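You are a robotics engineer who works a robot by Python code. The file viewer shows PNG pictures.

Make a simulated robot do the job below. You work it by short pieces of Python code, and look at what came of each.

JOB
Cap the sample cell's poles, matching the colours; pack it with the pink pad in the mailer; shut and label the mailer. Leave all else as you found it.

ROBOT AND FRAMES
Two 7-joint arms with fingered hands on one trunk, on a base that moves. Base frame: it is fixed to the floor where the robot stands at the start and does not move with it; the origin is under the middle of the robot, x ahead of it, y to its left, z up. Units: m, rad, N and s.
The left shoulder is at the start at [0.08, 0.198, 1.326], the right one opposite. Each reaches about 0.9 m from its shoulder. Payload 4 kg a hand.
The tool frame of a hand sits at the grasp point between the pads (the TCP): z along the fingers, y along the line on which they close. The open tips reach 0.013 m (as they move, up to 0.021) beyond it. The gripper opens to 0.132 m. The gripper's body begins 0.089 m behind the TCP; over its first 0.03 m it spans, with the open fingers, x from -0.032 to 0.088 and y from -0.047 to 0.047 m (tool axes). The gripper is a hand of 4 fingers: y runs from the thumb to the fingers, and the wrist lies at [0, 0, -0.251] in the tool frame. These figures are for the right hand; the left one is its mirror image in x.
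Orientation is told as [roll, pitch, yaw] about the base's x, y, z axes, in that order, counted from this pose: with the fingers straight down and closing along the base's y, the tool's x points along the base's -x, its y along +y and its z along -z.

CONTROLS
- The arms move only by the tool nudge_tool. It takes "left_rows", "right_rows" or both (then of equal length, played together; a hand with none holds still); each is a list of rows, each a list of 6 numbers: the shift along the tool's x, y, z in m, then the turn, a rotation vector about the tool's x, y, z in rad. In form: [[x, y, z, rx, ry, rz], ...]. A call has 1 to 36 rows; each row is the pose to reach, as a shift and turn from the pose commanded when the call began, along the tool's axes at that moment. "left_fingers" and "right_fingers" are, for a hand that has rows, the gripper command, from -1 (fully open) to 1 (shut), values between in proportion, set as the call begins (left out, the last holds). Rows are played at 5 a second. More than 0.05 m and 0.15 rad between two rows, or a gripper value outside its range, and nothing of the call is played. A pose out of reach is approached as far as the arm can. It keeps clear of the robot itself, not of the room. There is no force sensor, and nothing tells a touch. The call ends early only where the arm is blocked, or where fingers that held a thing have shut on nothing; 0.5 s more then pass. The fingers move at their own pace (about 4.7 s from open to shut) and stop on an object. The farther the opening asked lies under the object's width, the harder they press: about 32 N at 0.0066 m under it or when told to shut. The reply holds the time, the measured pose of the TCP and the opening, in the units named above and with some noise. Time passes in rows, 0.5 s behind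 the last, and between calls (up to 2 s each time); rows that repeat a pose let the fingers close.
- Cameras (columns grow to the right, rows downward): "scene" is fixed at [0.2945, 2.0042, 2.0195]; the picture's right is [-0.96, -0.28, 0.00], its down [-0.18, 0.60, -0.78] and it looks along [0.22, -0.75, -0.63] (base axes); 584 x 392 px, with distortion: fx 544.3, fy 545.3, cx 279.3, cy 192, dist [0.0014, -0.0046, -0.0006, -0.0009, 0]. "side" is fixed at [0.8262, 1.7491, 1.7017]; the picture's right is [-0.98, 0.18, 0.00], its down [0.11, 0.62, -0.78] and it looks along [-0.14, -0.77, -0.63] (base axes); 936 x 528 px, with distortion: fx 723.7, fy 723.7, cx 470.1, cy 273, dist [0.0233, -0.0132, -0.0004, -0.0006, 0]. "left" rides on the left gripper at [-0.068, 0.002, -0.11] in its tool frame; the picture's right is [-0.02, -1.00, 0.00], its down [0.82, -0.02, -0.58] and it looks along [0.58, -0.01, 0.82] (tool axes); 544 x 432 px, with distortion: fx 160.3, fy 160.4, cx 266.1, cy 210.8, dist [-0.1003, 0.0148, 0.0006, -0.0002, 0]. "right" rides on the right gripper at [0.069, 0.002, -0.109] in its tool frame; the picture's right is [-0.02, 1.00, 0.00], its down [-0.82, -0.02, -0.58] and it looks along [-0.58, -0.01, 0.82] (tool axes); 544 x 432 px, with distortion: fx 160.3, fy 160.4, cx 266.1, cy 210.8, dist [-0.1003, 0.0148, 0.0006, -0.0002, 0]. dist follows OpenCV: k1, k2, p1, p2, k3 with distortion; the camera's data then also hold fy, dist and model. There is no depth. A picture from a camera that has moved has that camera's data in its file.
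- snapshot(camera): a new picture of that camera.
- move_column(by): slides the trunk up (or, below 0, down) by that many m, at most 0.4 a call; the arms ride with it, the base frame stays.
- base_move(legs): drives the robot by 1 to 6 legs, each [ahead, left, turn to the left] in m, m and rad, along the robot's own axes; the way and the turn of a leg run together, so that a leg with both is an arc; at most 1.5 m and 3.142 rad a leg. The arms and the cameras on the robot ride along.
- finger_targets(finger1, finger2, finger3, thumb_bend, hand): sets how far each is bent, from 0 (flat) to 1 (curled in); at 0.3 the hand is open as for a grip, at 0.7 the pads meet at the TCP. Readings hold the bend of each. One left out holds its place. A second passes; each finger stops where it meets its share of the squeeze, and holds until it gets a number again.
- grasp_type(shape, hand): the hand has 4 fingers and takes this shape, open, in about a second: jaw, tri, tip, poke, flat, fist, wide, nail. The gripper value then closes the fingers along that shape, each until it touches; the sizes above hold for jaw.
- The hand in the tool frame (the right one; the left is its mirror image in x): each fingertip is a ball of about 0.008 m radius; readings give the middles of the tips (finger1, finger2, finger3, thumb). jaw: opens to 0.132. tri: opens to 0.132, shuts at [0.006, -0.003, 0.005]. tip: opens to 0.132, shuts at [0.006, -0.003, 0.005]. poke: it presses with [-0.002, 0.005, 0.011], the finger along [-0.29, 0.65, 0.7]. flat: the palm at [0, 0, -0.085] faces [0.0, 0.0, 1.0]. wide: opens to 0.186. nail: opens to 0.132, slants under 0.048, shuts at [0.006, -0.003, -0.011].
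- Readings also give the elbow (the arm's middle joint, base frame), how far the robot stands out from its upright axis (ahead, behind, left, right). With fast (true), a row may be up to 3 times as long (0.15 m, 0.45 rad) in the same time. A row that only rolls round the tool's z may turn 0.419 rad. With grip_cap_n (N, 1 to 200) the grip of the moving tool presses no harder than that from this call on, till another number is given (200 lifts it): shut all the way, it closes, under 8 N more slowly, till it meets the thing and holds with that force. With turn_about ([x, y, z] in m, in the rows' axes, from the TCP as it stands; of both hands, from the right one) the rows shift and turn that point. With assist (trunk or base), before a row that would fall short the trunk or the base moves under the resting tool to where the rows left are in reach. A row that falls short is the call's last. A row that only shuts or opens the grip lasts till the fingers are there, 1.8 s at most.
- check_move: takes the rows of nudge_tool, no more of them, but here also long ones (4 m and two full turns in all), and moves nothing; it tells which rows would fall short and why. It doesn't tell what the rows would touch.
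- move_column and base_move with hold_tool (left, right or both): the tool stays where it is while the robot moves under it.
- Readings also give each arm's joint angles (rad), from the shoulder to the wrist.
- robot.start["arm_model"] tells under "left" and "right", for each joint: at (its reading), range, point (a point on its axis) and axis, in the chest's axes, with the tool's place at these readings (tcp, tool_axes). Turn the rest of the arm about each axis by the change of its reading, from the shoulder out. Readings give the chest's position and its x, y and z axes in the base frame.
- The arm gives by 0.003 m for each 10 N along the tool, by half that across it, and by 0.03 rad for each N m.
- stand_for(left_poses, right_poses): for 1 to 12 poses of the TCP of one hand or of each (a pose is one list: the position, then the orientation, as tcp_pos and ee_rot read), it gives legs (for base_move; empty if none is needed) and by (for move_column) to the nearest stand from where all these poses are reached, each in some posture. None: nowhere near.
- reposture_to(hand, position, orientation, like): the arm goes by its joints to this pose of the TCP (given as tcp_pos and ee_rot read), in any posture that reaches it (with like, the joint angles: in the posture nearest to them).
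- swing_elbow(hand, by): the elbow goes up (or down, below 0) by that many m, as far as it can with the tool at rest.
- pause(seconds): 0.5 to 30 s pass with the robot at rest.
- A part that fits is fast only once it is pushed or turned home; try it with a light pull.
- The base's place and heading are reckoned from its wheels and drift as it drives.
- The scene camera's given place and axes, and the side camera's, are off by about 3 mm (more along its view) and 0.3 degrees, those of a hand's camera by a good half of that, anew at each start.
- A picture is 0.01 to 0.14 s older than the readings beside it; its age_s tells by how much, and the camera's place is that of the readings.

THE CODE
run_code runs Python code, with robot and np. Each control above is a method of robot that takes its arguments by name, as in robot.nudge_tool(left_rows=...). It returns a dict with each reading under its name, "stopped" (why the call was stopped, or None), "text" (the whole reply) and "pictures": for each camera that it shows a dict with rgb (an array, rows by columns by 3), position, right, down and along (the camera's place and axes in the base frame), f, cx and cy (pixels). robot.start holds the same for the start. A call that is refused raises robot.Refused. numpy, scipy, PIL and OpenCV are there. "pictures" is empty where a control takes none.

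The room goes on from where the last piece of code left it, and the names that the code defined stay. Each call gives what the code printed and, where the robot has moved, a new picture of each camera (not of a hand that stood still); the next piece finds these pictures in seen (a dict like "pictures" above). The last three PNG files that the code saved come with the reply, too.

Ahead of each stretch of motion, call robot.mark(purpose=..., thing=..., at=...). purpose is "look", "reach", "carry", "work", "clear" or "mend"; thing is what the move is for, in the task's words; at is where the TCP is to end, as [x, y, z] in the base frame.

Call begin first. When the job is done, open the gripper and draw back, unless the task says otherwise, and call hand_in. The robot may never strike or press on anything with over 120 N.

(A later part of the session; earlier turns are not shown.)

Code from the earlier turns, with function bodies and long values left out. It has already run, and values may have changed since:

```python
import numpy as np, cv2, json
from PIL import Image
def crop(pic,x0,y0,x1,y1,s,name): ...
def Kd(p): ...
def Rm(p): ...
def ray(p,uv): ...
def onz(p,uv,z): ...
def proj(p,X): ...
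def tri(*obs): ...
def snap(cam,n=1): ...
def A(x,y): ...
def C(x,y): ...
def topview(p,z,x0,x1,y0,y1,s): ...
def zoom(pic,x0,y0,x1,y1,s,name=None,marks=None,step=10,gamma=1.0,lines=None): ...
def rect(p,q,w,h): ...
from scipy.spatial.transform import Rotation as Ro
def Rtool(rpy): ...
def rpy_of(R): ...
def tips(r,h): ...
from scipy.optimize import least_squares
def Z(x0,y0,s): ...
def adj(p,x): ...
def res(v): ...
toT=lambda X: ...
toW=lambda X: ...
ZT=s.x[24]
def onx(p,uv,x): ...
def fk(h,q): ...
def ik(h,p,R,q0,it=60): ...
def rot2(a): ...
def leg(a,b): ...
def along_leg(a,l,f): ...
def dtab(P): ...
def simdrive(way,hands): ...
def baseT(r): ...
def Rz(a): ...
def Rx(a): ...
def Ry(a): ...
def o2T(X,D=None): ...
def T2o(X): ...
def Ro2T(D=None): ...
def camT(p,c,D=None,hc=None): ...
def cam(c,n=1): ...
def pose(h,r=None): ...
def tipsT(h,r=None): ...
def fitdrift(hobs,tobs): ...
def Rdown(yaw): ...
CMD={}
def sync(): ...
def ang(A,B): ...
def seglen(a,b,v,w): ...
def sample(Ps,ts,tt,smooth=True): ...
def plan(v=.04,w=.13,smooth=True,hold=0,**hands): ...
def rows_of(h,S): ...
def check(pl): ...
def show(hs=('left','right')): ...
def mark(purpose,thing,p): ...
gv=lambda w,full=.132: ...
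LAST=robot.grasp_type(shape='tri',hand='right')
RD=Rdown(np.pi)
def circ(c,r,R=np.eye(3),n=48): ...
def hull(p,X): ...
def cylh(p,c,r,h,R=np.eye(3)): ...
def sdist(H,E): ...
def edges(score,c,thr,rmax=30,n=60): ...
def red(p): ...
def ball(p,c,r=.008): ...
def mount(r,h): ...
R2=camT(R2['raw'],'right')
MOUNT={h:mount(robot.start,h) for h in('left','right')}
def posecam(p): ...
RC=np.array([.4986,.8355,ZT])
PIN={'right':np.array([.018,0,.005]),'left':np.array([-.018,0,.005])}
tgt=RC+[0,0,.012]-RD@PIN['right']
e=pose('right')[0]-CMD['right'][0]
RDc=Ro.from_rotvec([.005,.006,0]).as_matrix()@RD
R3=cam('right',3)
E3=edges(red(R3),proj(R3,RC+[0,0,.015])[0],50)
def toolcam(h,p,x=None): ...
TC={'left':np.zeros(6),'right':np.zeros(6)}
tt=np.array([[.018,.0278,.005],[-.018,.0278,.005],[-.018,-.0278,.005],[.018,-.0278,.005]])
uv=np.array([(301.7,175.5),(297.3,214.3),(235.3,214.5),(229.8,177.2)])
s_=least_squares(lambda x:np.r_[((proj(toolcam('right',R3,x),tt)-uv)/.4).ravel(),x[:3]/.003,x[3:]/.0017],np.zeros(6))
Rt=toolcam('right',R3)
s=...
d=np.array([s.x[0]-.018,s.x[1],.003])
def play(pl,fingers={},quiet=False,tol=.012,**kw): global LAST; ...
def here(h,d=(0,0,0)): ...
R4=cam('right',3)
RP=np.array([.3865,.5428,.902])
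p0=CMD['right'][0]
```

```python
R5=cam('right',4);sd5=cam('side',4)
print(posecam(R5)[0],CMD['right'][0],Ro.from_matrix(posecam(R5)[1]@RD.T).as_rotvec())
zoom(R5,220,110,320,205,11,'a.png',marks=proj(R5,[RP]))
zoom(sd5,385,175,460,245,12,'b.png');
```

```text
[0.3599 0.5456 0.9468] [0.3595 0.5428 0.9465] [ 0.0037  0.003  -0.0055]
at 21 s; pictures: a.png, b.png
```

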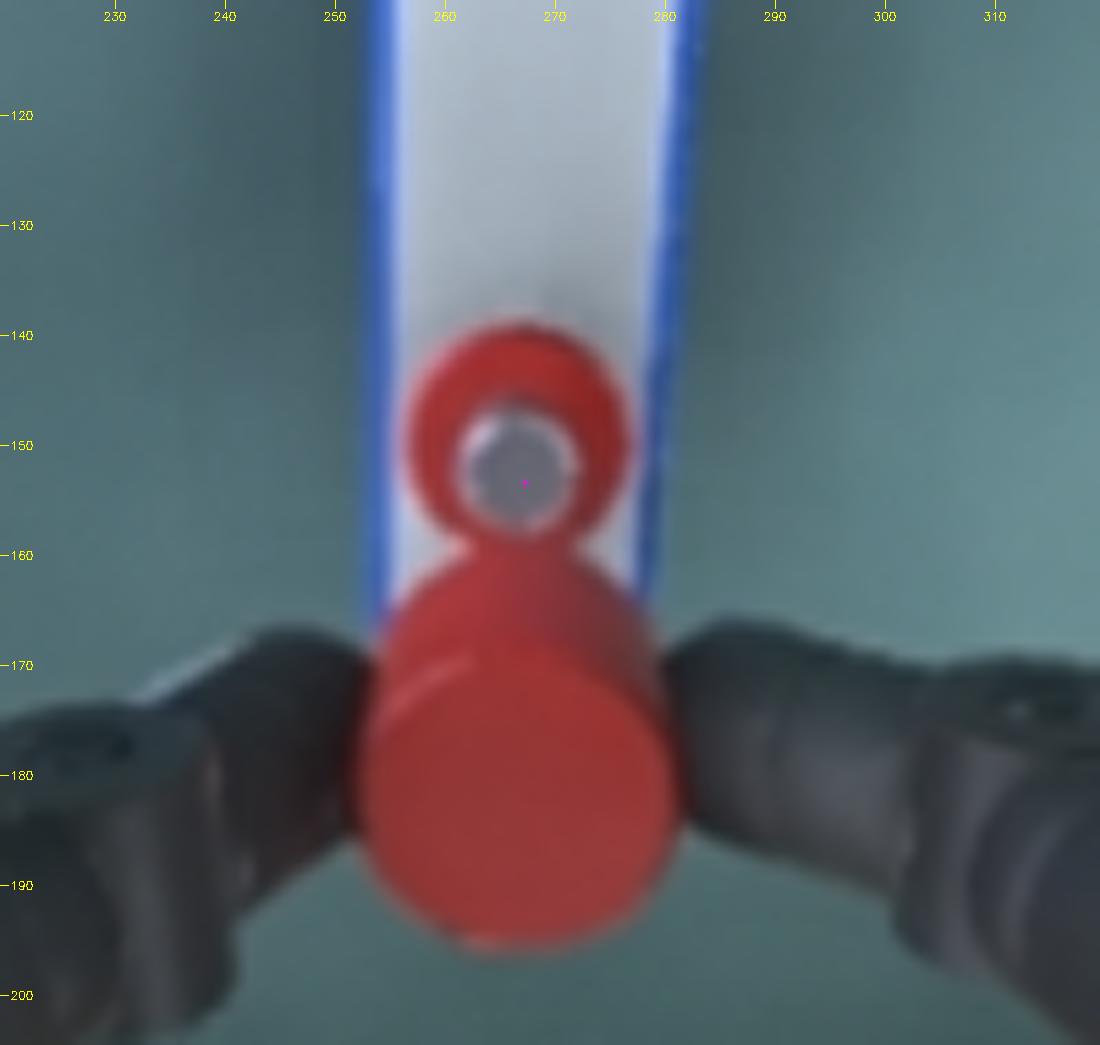

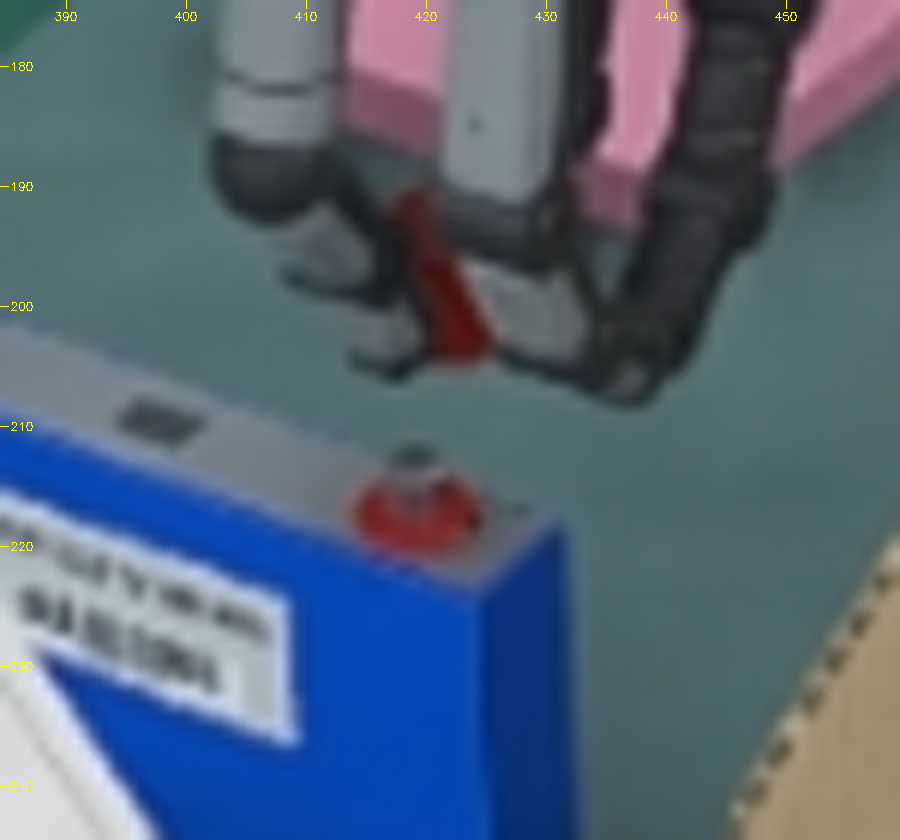

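```python
z5=Z(220,110,11)
Rt=toolcam('right',R5)
stud=onz(Rt,z5(520,469),.9463-.902);ring=onz(Rt,z5(519,443),.9463-.893);capT=onz(Rt,z5(520,796),-.0035)
print(stud,ring,capT,onz(Rt,z5(460,469),.0443),onz(Rt,z5(581,469),.0443),onz(Rt,z5(405,443),.0533),onz(Rt,z5(634,443),.0533))
capB=np.array([capT[0],capT[1],.0165])
d=RD@(stud-capB);print(d)
play(plan(right=[here('right',d+[0,0,.012]),here('right',d+[0,0,.003])],v=[.008,.005]))
R6=cam('right',4);sd6=cam('side',4)
print(posecam(R6)[0],posecam(R6)[0]-posecam(R5)[0])
def track(pa,pb,h,uv,za_,zb_,dexp):
    t=toolcam(h,pa);X=onz(t,uv,za_)-dexp;return proj(t,X)[0]
dt=RD.T@(d+[0,0,.003])
ventT=onz(Rt,(269.5,88),.9463-.891)
a=zoom(R5,230,60,310,200,7,lines=[proj(Rt,circ(ring,.0105))],marks=proj(Rt,[ventT]))
b=zoom(R6,230,60,310,200,7,lines=[proj(Rt,circ(ring-dt,.0105))],marks=proj(Rt,[ventT-dt]))
Image.fromarray(np.hstack([a,b])).save('a.png')
zoom(sd6,385,175,460,245,12,'b.png');
```

```text
[0.0259 0.0013 0.0443] [0.0258 0.0012 0.0533] [ 0.0173  0.001  -0.0035] [ 0.026  -0.0039  0.0443] [0.0258 0.0065 0.0443] [ 0.0261 -0.0091  0.0533] [0.0256 0.0116 0.0533]
[ 0.0085 -0.0003 -0.0278]
right t 22.9 p [0.369  0.5449 0.9215] err mm [ 1.   2.3 -0.2] rot err [-0.002 -0.002 -0.004] w 0.0113 q [-0.302, 0.456, 0.784, 0.531, 0.775, -2.204, -0.483] elbow [0.6639 0.6366 1.1487]
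[0.3696 0.5439 0.9205] [ 0.0097 -0.0017 -0.0263]
at 23 s; pictures: scene, right, side, a.png, b.png
```

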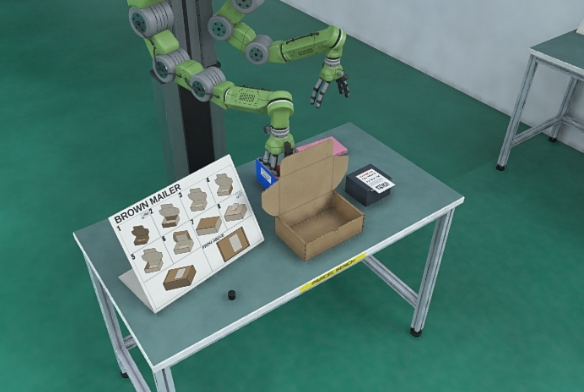

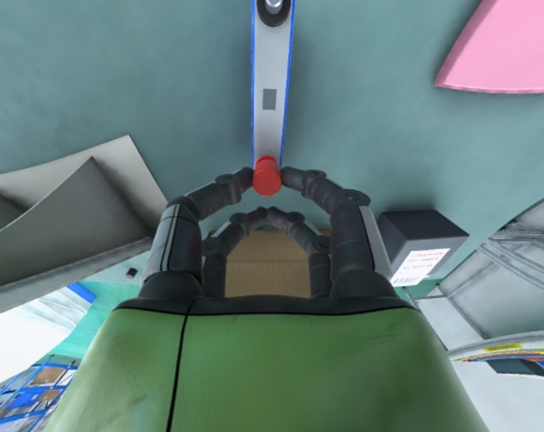

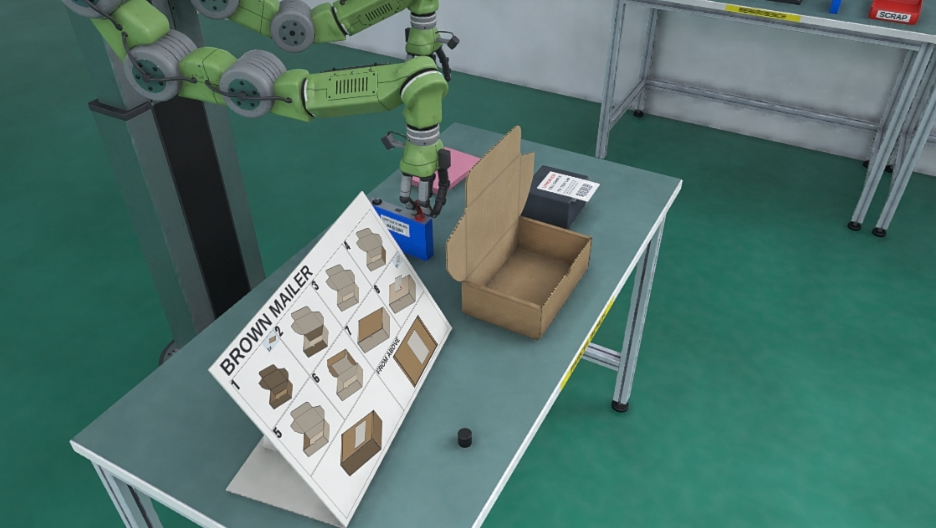

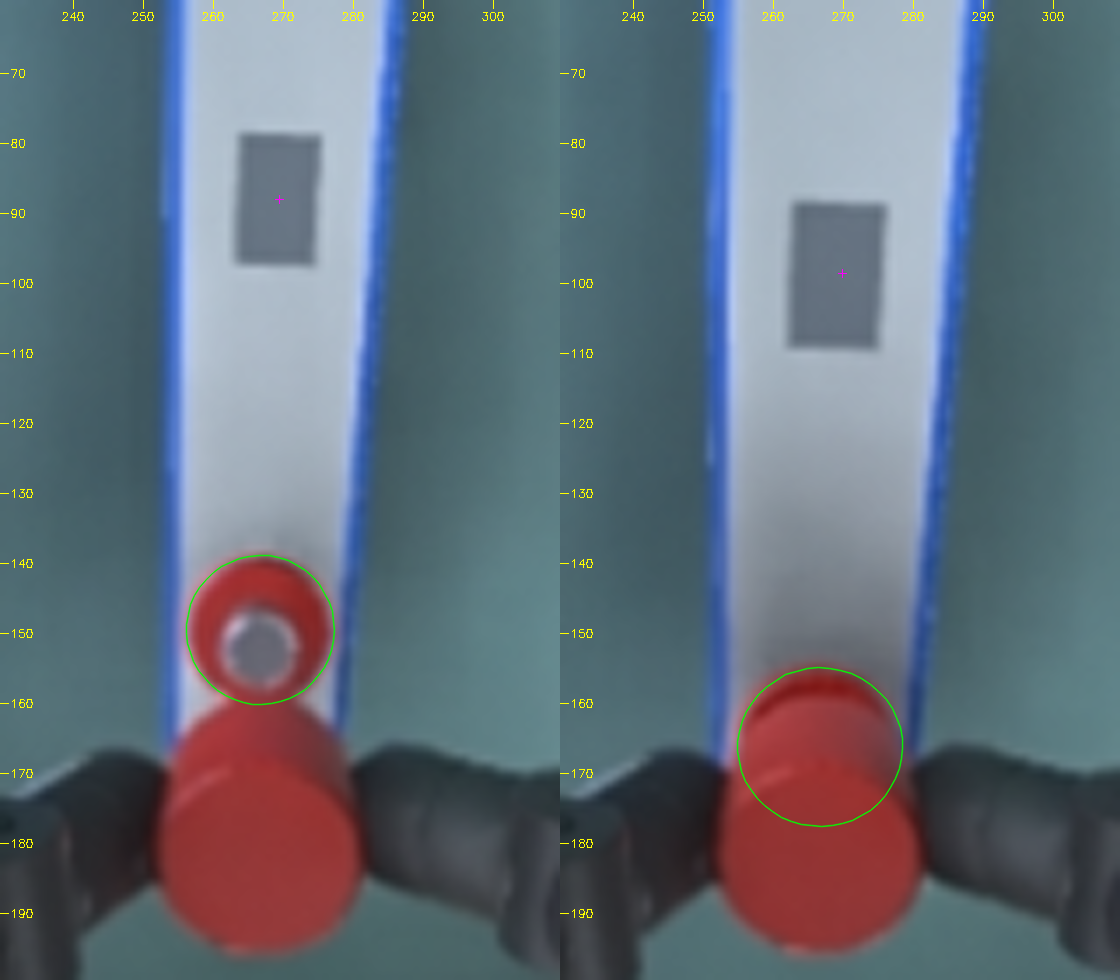

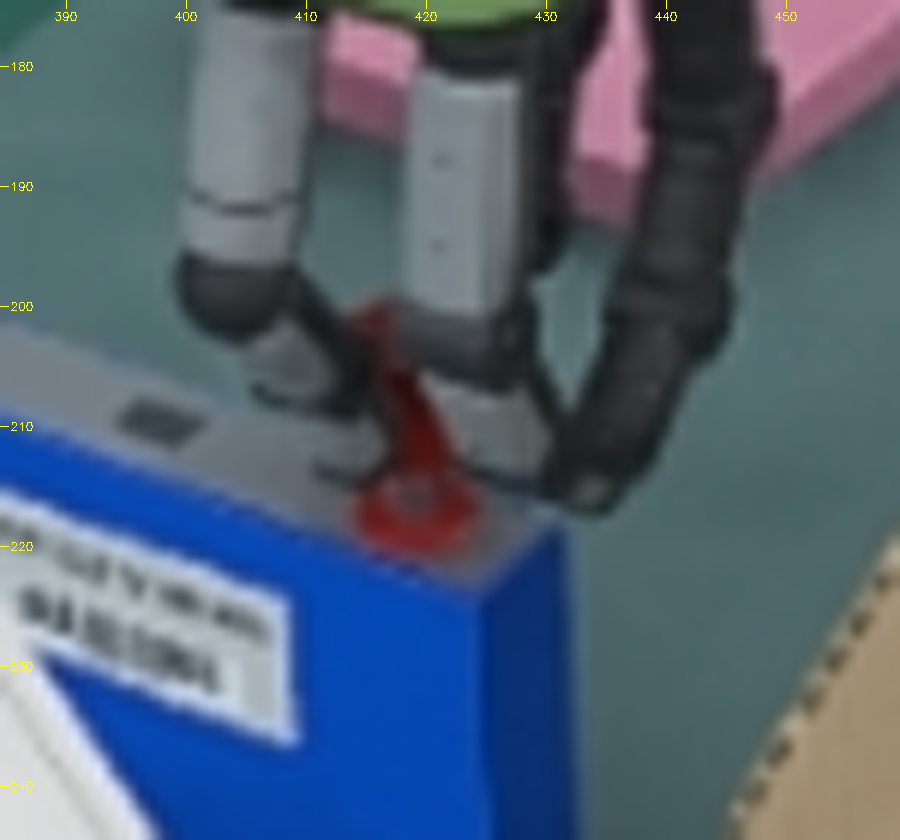

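```python
mark('work','red pole cap',[RP[0]-.018,RP[1],.9085])
play(plan(right=[here('right',[-.0002,.0003,-.002]),here('right',[-.0002,.0003,-.0135])],v=.003))
R7=cam('right',4);sd7=cam('side',4)
print(posecam(R7)[0],LAST['right_fingertips'])
dt2=dt+RD.T@np.array([0,0,-.0135])
b=zoom(R7,230,60,310,200,7,lines=[proj(Rt,circ(ring-dt2,.0105))],marks=proj(Rt,[ventT-dt2]))
Image.fromarray(np.hstack([zoom(R6,230,60,310,200,7),b])).save('a.png')
zoom(sd7,385,175,460,245,12,'b.png');
```

```text
right t 24.2 p [0.3701 0.5447 0.9091] err mm [2.2 1.9 0.9] rot err [-0.    -0.002 -0.002] w 0.0113 q [-0.304, 0.457, 0.752, 0.536, 0.75, -2.166, -0.506] elbow [0.6646 0.6367 1.1458]
[0.3674 0.5448 0.9093] [[0.0175, 0.0162, 0.0043], [-0.0178, 0.0049, 0.0042], [-0.0181, -0.0049, 0.0044], [0.0183, -0.0151, 0.0049]]
at 24 s; pictures: scene, right, side, a.png, b.png
```

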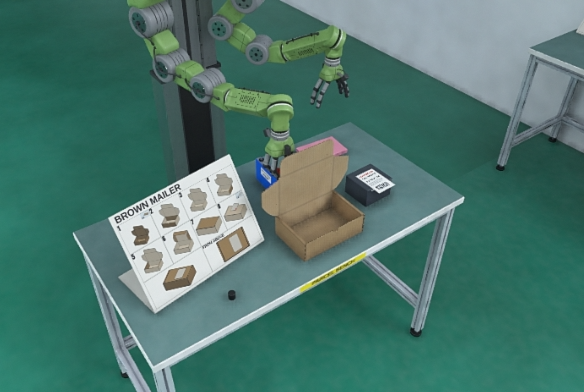

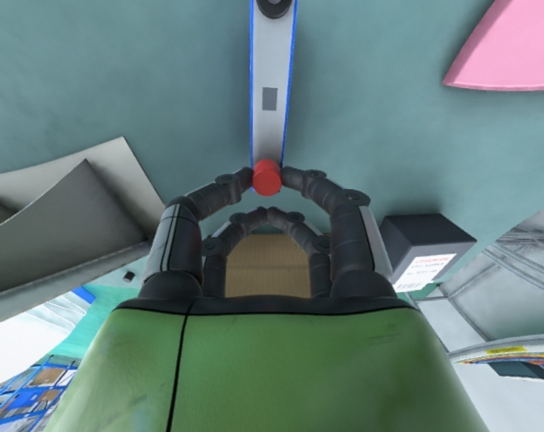

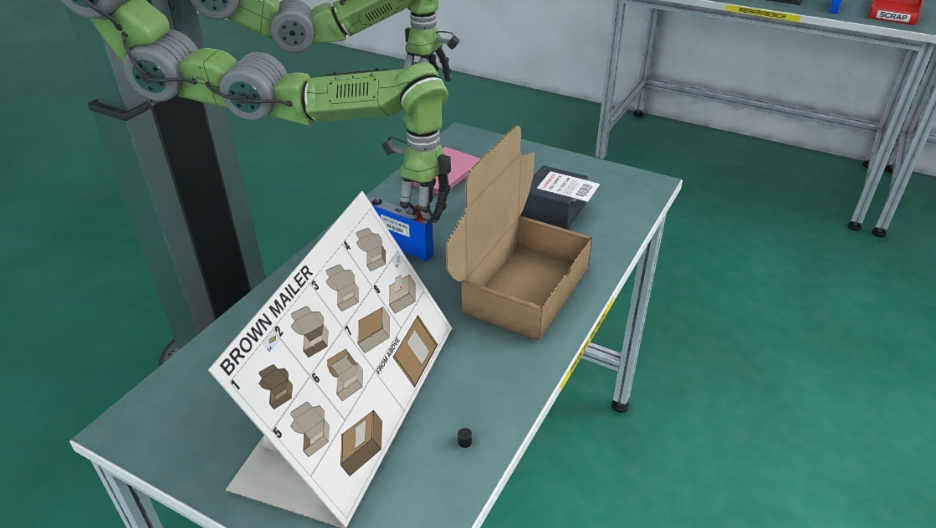

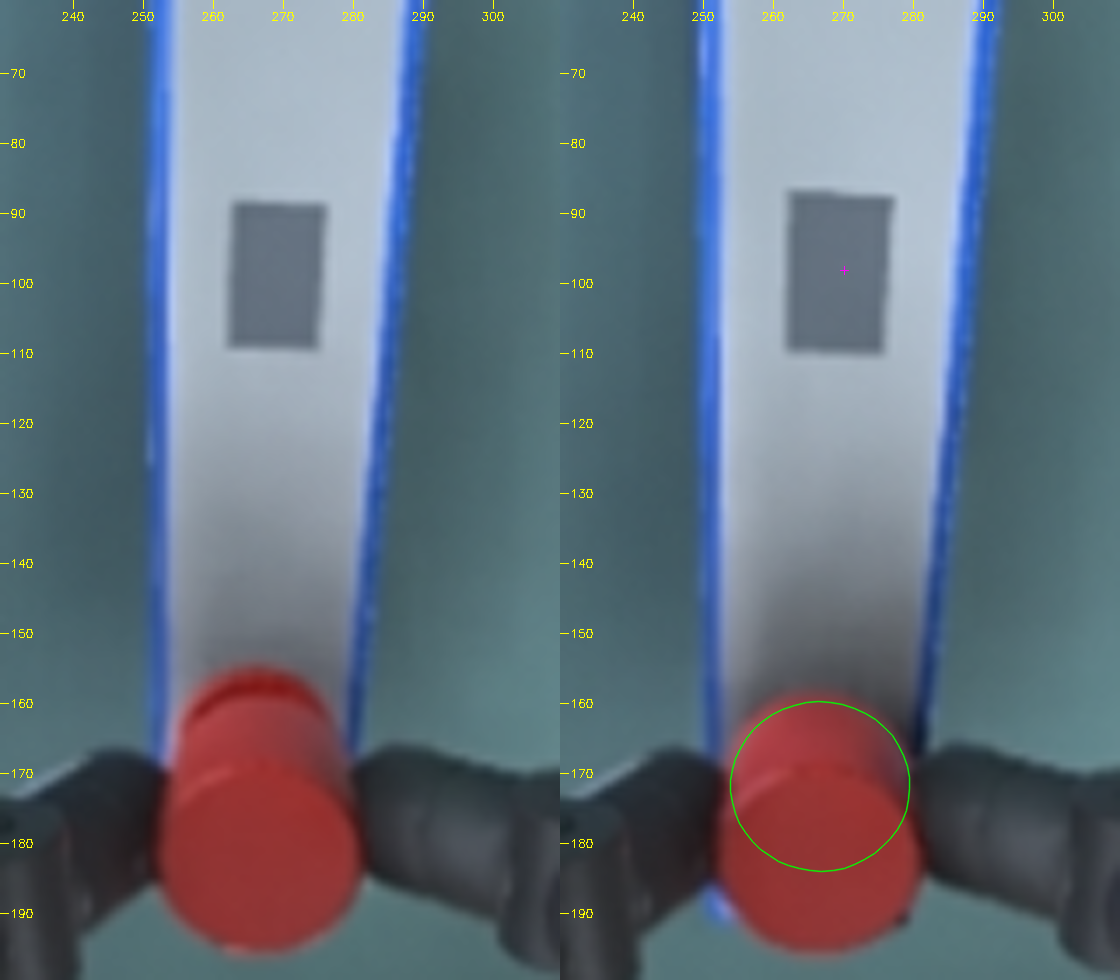

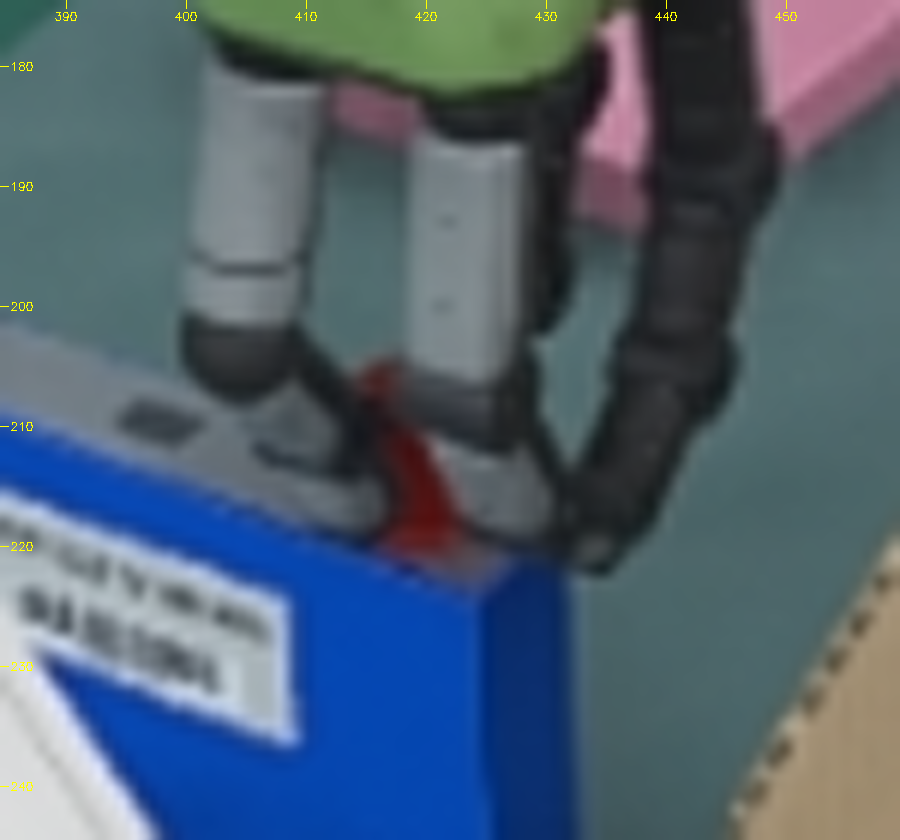

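```python
play(plan(right=[here('right',[0,0,-.005])],v=.0025))
R8=cam('right',2);print(posecam(R8)[0],LAST['right_fingertips'])
play(plan(right=[here('right',[0,0,.005]),here('right',[0,0,.012])],v=.0025),fingers={'right':1},grip_cap_n=2)
R9=cam('right',4);sd9=cam('side',4);print(posecam(R9)[0],LAST['right_fingertips'])
Image.fromarray(np.hstack([zoom(p,235,70,300,205,6) for p in(R7,R8,R9)])).save('a.png')
Image.fromarray(np.hstack([zoom(p,375,185,450,270,8) for p in(sd5,sd9)])).save('b.png')
```

```text
right t 24.8 p [0.368  0.5431 0.9074] err mm [0.2 0.3 4.2] rot err [-0.002 -0.002 -0.002] w 0.0116 q [-0.302, 0.461, 0.763, 0.51, 0.74, -2.147, -0.518] elbow [0.6611 0.6392 1.1458]
[0.3676 0.5437 0.9086] [[0.0182, 0.0154, 0.0041], [-0.0178, 0.0049, 0.0042], [-0.0181, -0.0049, 0.0044], [0.0183, -0.0151, 0.0049]]
right t 26.1 p [0.3684 0.5459 0.9142] err mm [ 0.6  3.1 -1. ] rot err [-0.    -0.002 -0.004] w 0.0115 q [-0.302, 0.454, 0.791, 0.506, 0.756, -2.173, -0.501] elbow [0.6628 0.6382 1.1465]
[0.3687 0.5447 0.9156] [[0.0182, 0.0175, 0.0051], [-0.0186, 0.0069, 0.0046], [-0.0188, -0.0068, 0.0052], [0.0185, -0.0169, 0.0052]]
at 26 s; pictures: scene, right, side, a.png, b.png
```

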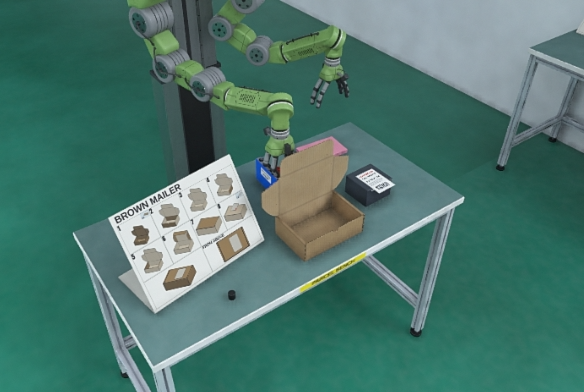

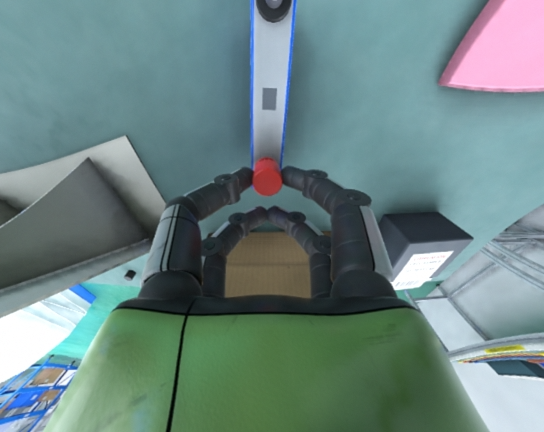

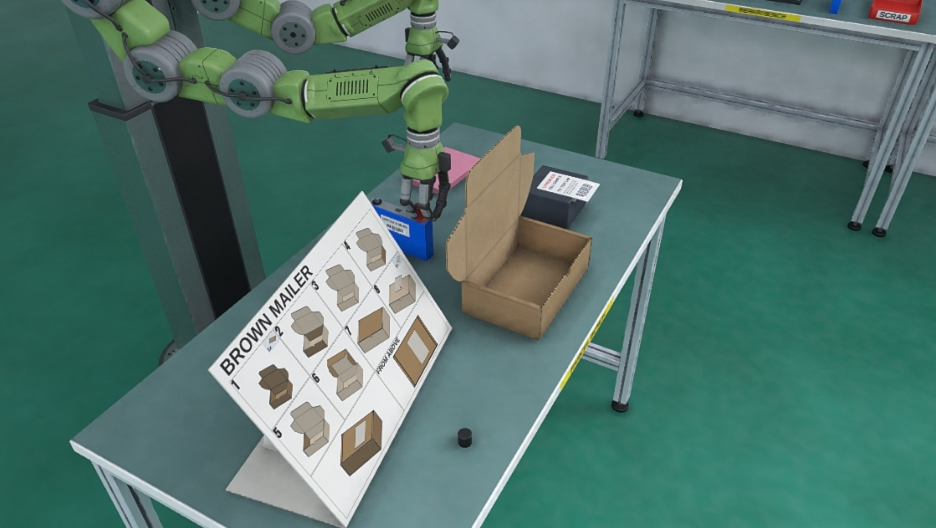

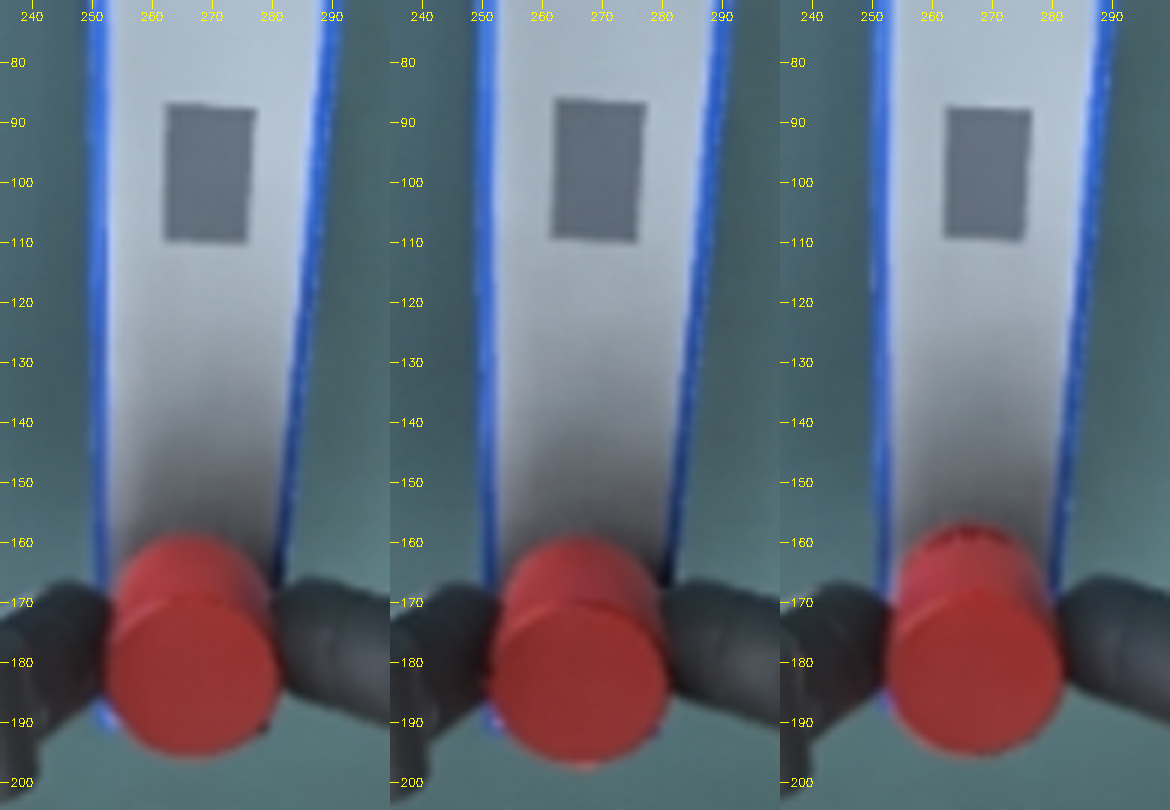

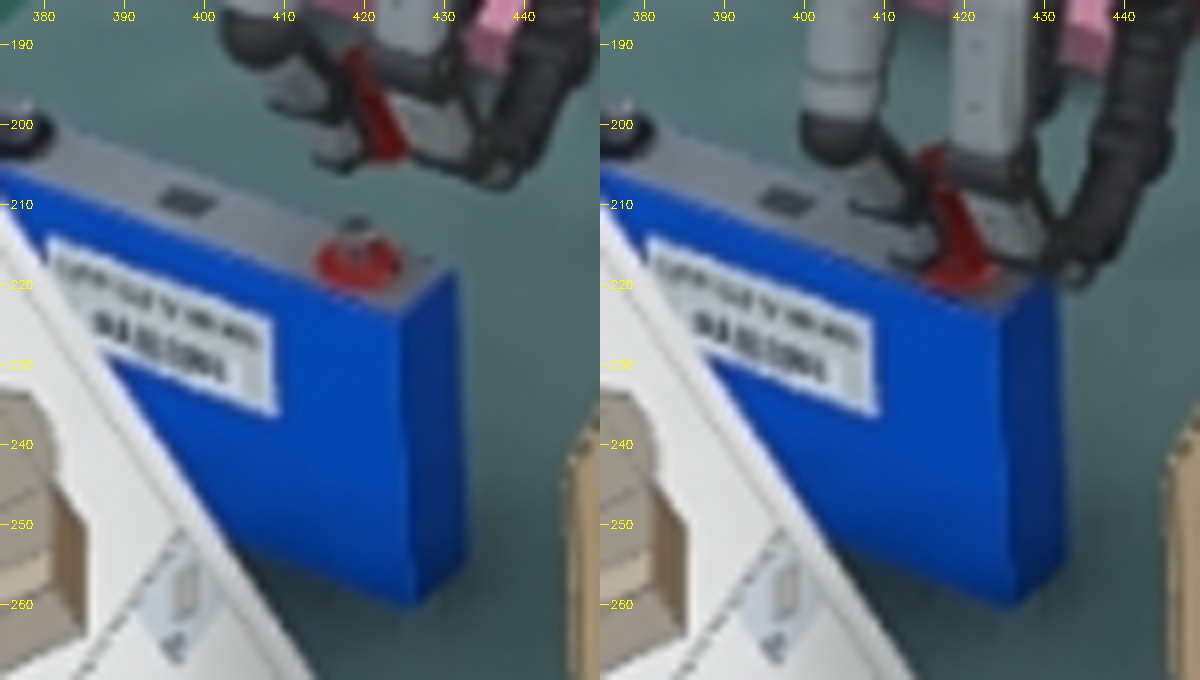

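```python
mark('work','red pole cap',[RP[0]-.018,RP[1],.9085])
zc0=CMD['right'][0][2];print(zc0)
play(plan(right=[here('right',[0,0,.008])],v=.004),fingers={'right':1},grip_cap_n=32)
Ra=cam('right',3);print(LAST['right_fingertips'])
Image.fromarray(np.hstack([zoom(p,235,70,300,205,6) for p in(R6,Ra)])).save('a.png')
Image.fromarray(np.hstack([zoom(p,395,185,445,235,12) for p in(sd6,cam('side',4))])).save('b.png')
```

```text
0.9151999999999999
right t 27.0 p [0.3683 0.5449 0.9225] err mm [ 0.5  2.1 -0.7] rot err [-0.002 -0.002 -0.004] w 0.0115 q [-0.302, 0.45, 0.813, 0.499, 0.77, -2.196, -0.489] elbow [0.662  0.6333 1.1511]
[[0.0177, 0.0172, 0.0038], [-0.0179, 0.005, 0.0029], [-0.0185, -0.0037, 0.0045], [0.0179, -0.0127, 0.0042]]
at 27 s; pictures: scene, right, side, a.png, b.png
```

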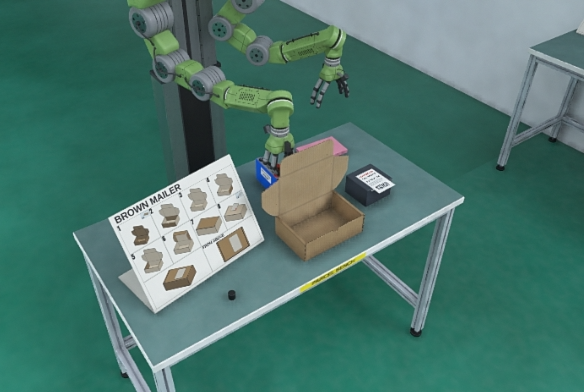

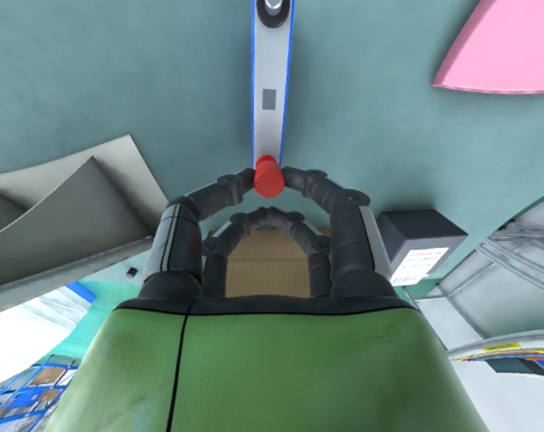

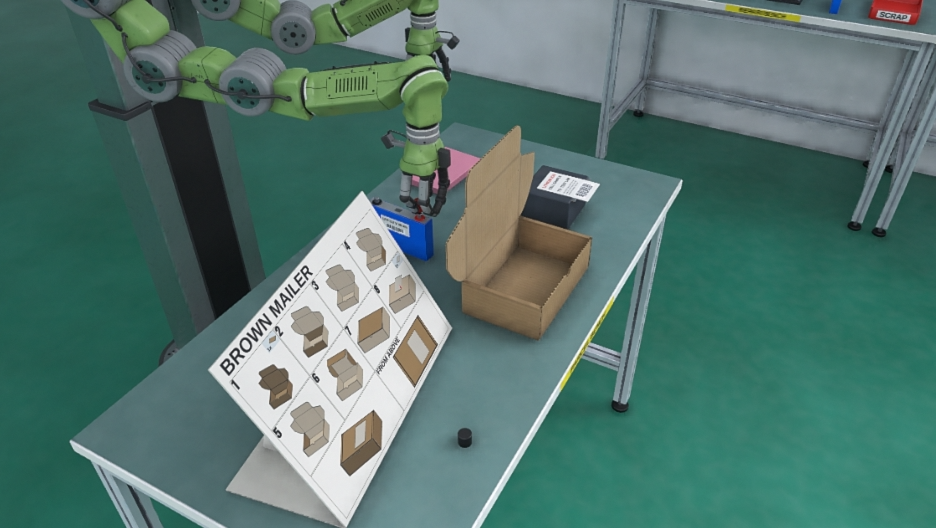

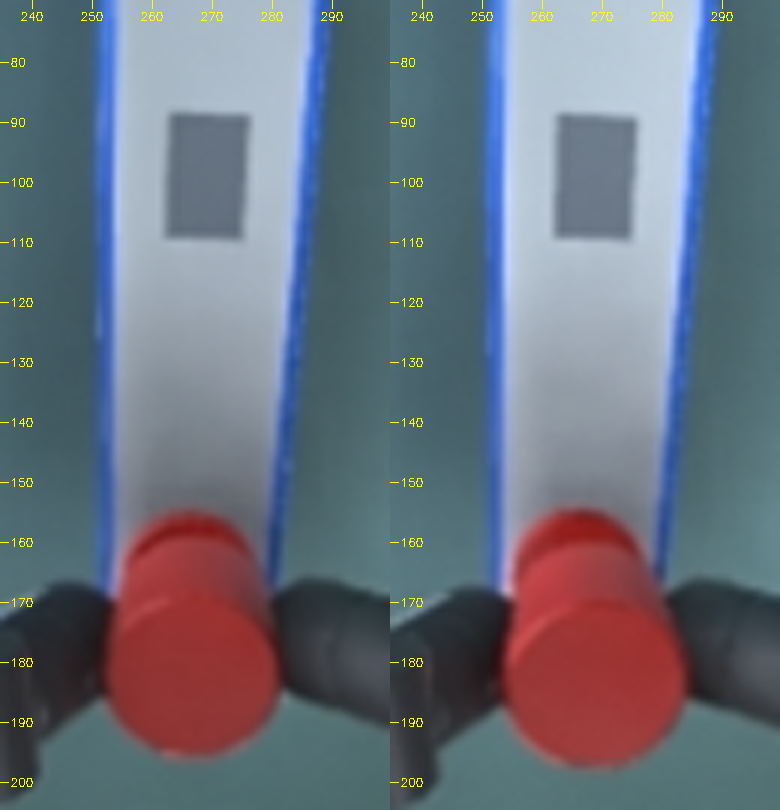

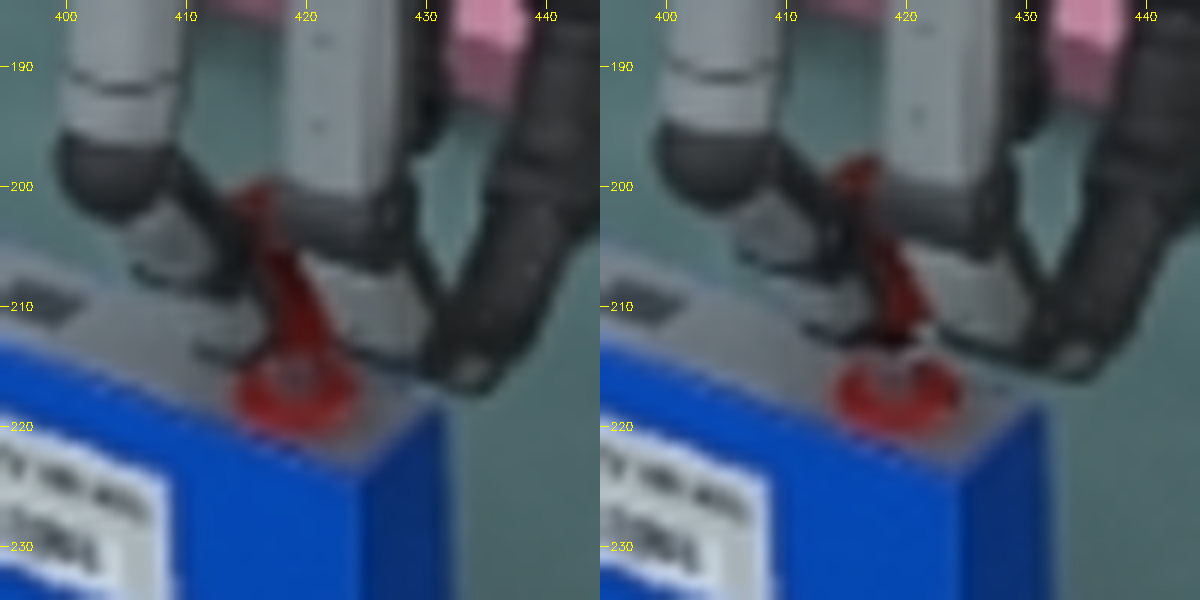

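```python
p0=CMD['right'][0]+[0,.0011,0]
play(plan(right=[([p0[0],p0[1],.921],RDc),([p0[0],p0[1],.911],RDc)],v=.003))
Rb=cam('right',3);print(posecam(Rb)[0],LAST['right_fingertips']);sdb=cam('side',4)
if pose('right')[0][2]<.9135:
    play(plan(right=[([p0[0],p0[1],.899],RDc)],v=.003,hold=1))
Rc=cam('right',3);print(posecam(Rc)[0],LAST['right_fingertips']);sdc=cam('side',4)
Image.fromarray(np.hstack([zoom(p,235,70,300,205,6) for p in(Ra,Rb,Rc)])).save('a.png')
Image.fromarray(np.hstack([zoom(p,400,190,440,235,10) for p in(sd7,sdb,sdc)])).save('b.png')
```

```text
right t 28.5 p [0.369  0.5463 0.9114] err mm [1.2 2.3 0.4] rot err [-0.002 -0.002 -0.002] w 0.0115 q [-0.3, 0.452, 0.784, 0.506, 0.749, -2.161, -0.511] elbow [0.6674 0.6358 1.1488]
[0.3683 0.5473 0.911 ] [[0.0177, 0.0172, 0.0038], [-0.0179, 0.005, 0.0029], [-0.0185, -0.0037, 0.0045], [0.0179, -0.0127, 0.0042]]
right t 29.8 p [0.3683 0.5453 0.9059] err mm [0.5 1.3 6.9] rot err [-0.004 -0.002 -0.002] w 0.0119 q [-0.298, 0.463, 0.757, 0.504, 0.735, -2.135, -0.529] elbow [0.6647 0.6385 1.1452]
[0.3677 0.5459 0.9052] [[0.0184, 0.0157, 0.0037], [-0.0179, 0.005, 0.0029], [-0.0185, -0.0037, 0.0045], [0.0188, -0.0131, 0.0034]]
at 30 s; pictures: scene, right, side, a.png, b.png
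```

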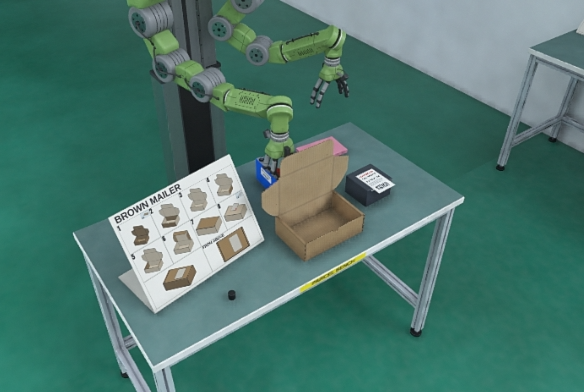

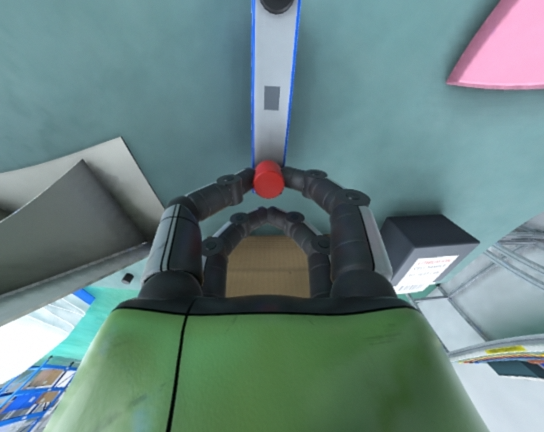

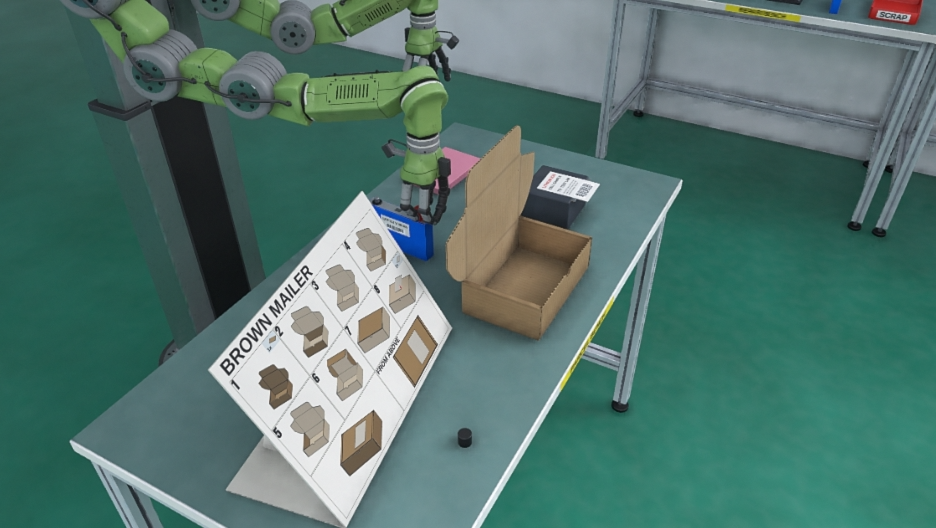

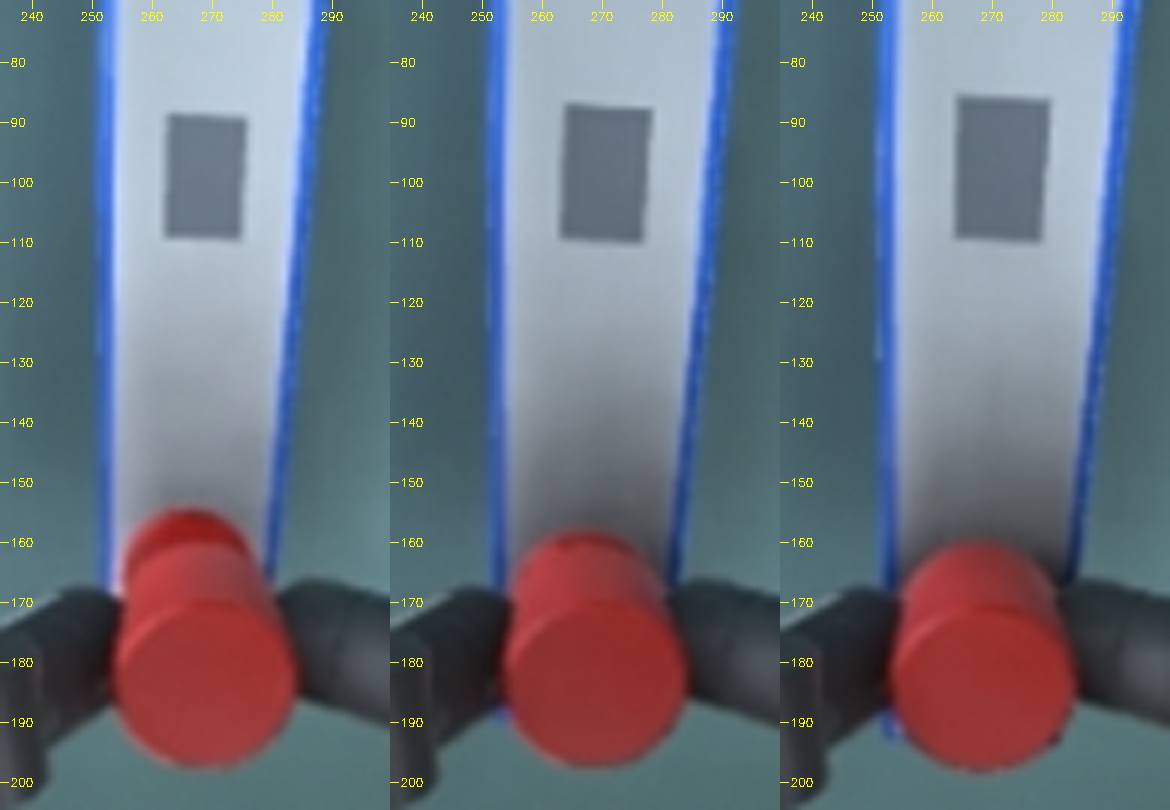

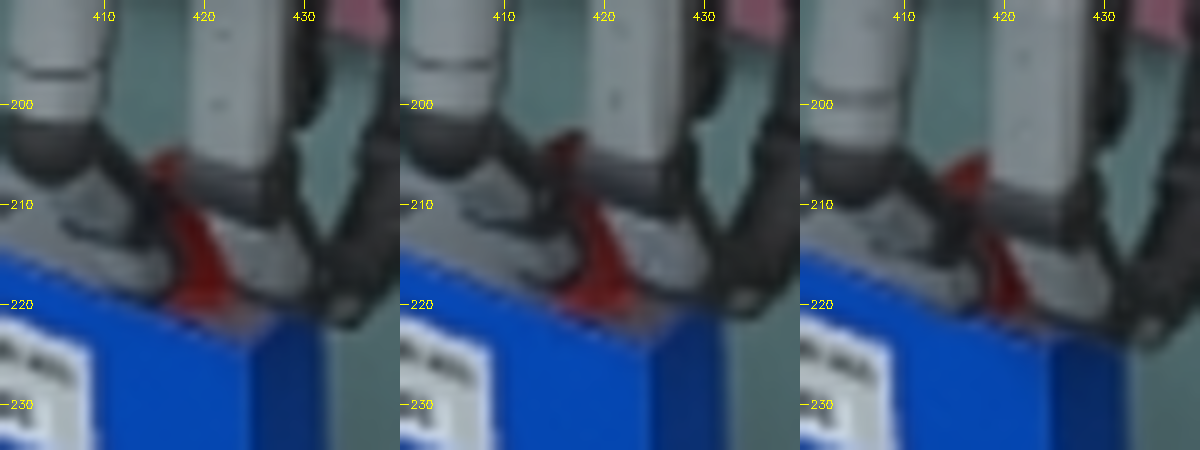

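```python
play(plan(right=[([p0[0],p0[1],.9055],RDc)],v=.0014),fingers={'right':1},grip_cap_n=1)
Rd=cam('right',3);print(posecam(Rd)[0],LAST['right_fingertips']);sdd=cam('side',4)
play(plan(right=[([p0[0],p0[1],.9135],RDc)],v=.0025))
Re=cam('right',3);print(posecam(Re)[0],LAST['right_fingertips']);sde=cam('side',4)
Image.fromarray(np.hstack([zoom(p,235,70,300,205,6) for p in(Rc,Rd,Re)])).save('a.png')
Image.fromarray(np.hstack([zoom(p,400,190,440,235,10) for p in(sdc,sdd,sde)])).save('b.png')
```

```text
right t 31.2 p [0.369  0.5446 0.906 ] err mm [1.2 0.6 0.5] rot err [-0.002 -0.004 -0.004] w 0.0113 q [-0.302, 0.452, 0.773, 0.506, 0.738, -2.145, -0.518] elbow [0.6649 0.6377 1.1496]
[0.3701 0.5461 0.9068] [[0.0176, 0.017, 0.0049], [-0.018, 0.0068, 0.0044], [-0.0181, -0.0071, 0.005], [0.018, -0.0164, 0.0051]]
right t 32.5 p [0.3691 0.5453 0.9134] err mm [ 1.3  1.4 -0.1] rot err [-0.    -0.002 -0.004] w 0.0114 q [-0.302, 0.449, 0.794, 0.503, 0.75, -2.164, -0.508] elbow [0.6637 0.6397 1.1516]
[0.3676 0.545  0.9143] [[0.0179, 0.018, 0.004], [-0.018, 0.0068, 0.0044], [-0.0181, -0.0071, 0.005], [0.018, -0.0164, 0.0051]]
at 32 s; pictures: scene, right, side, a.png, b.png
```

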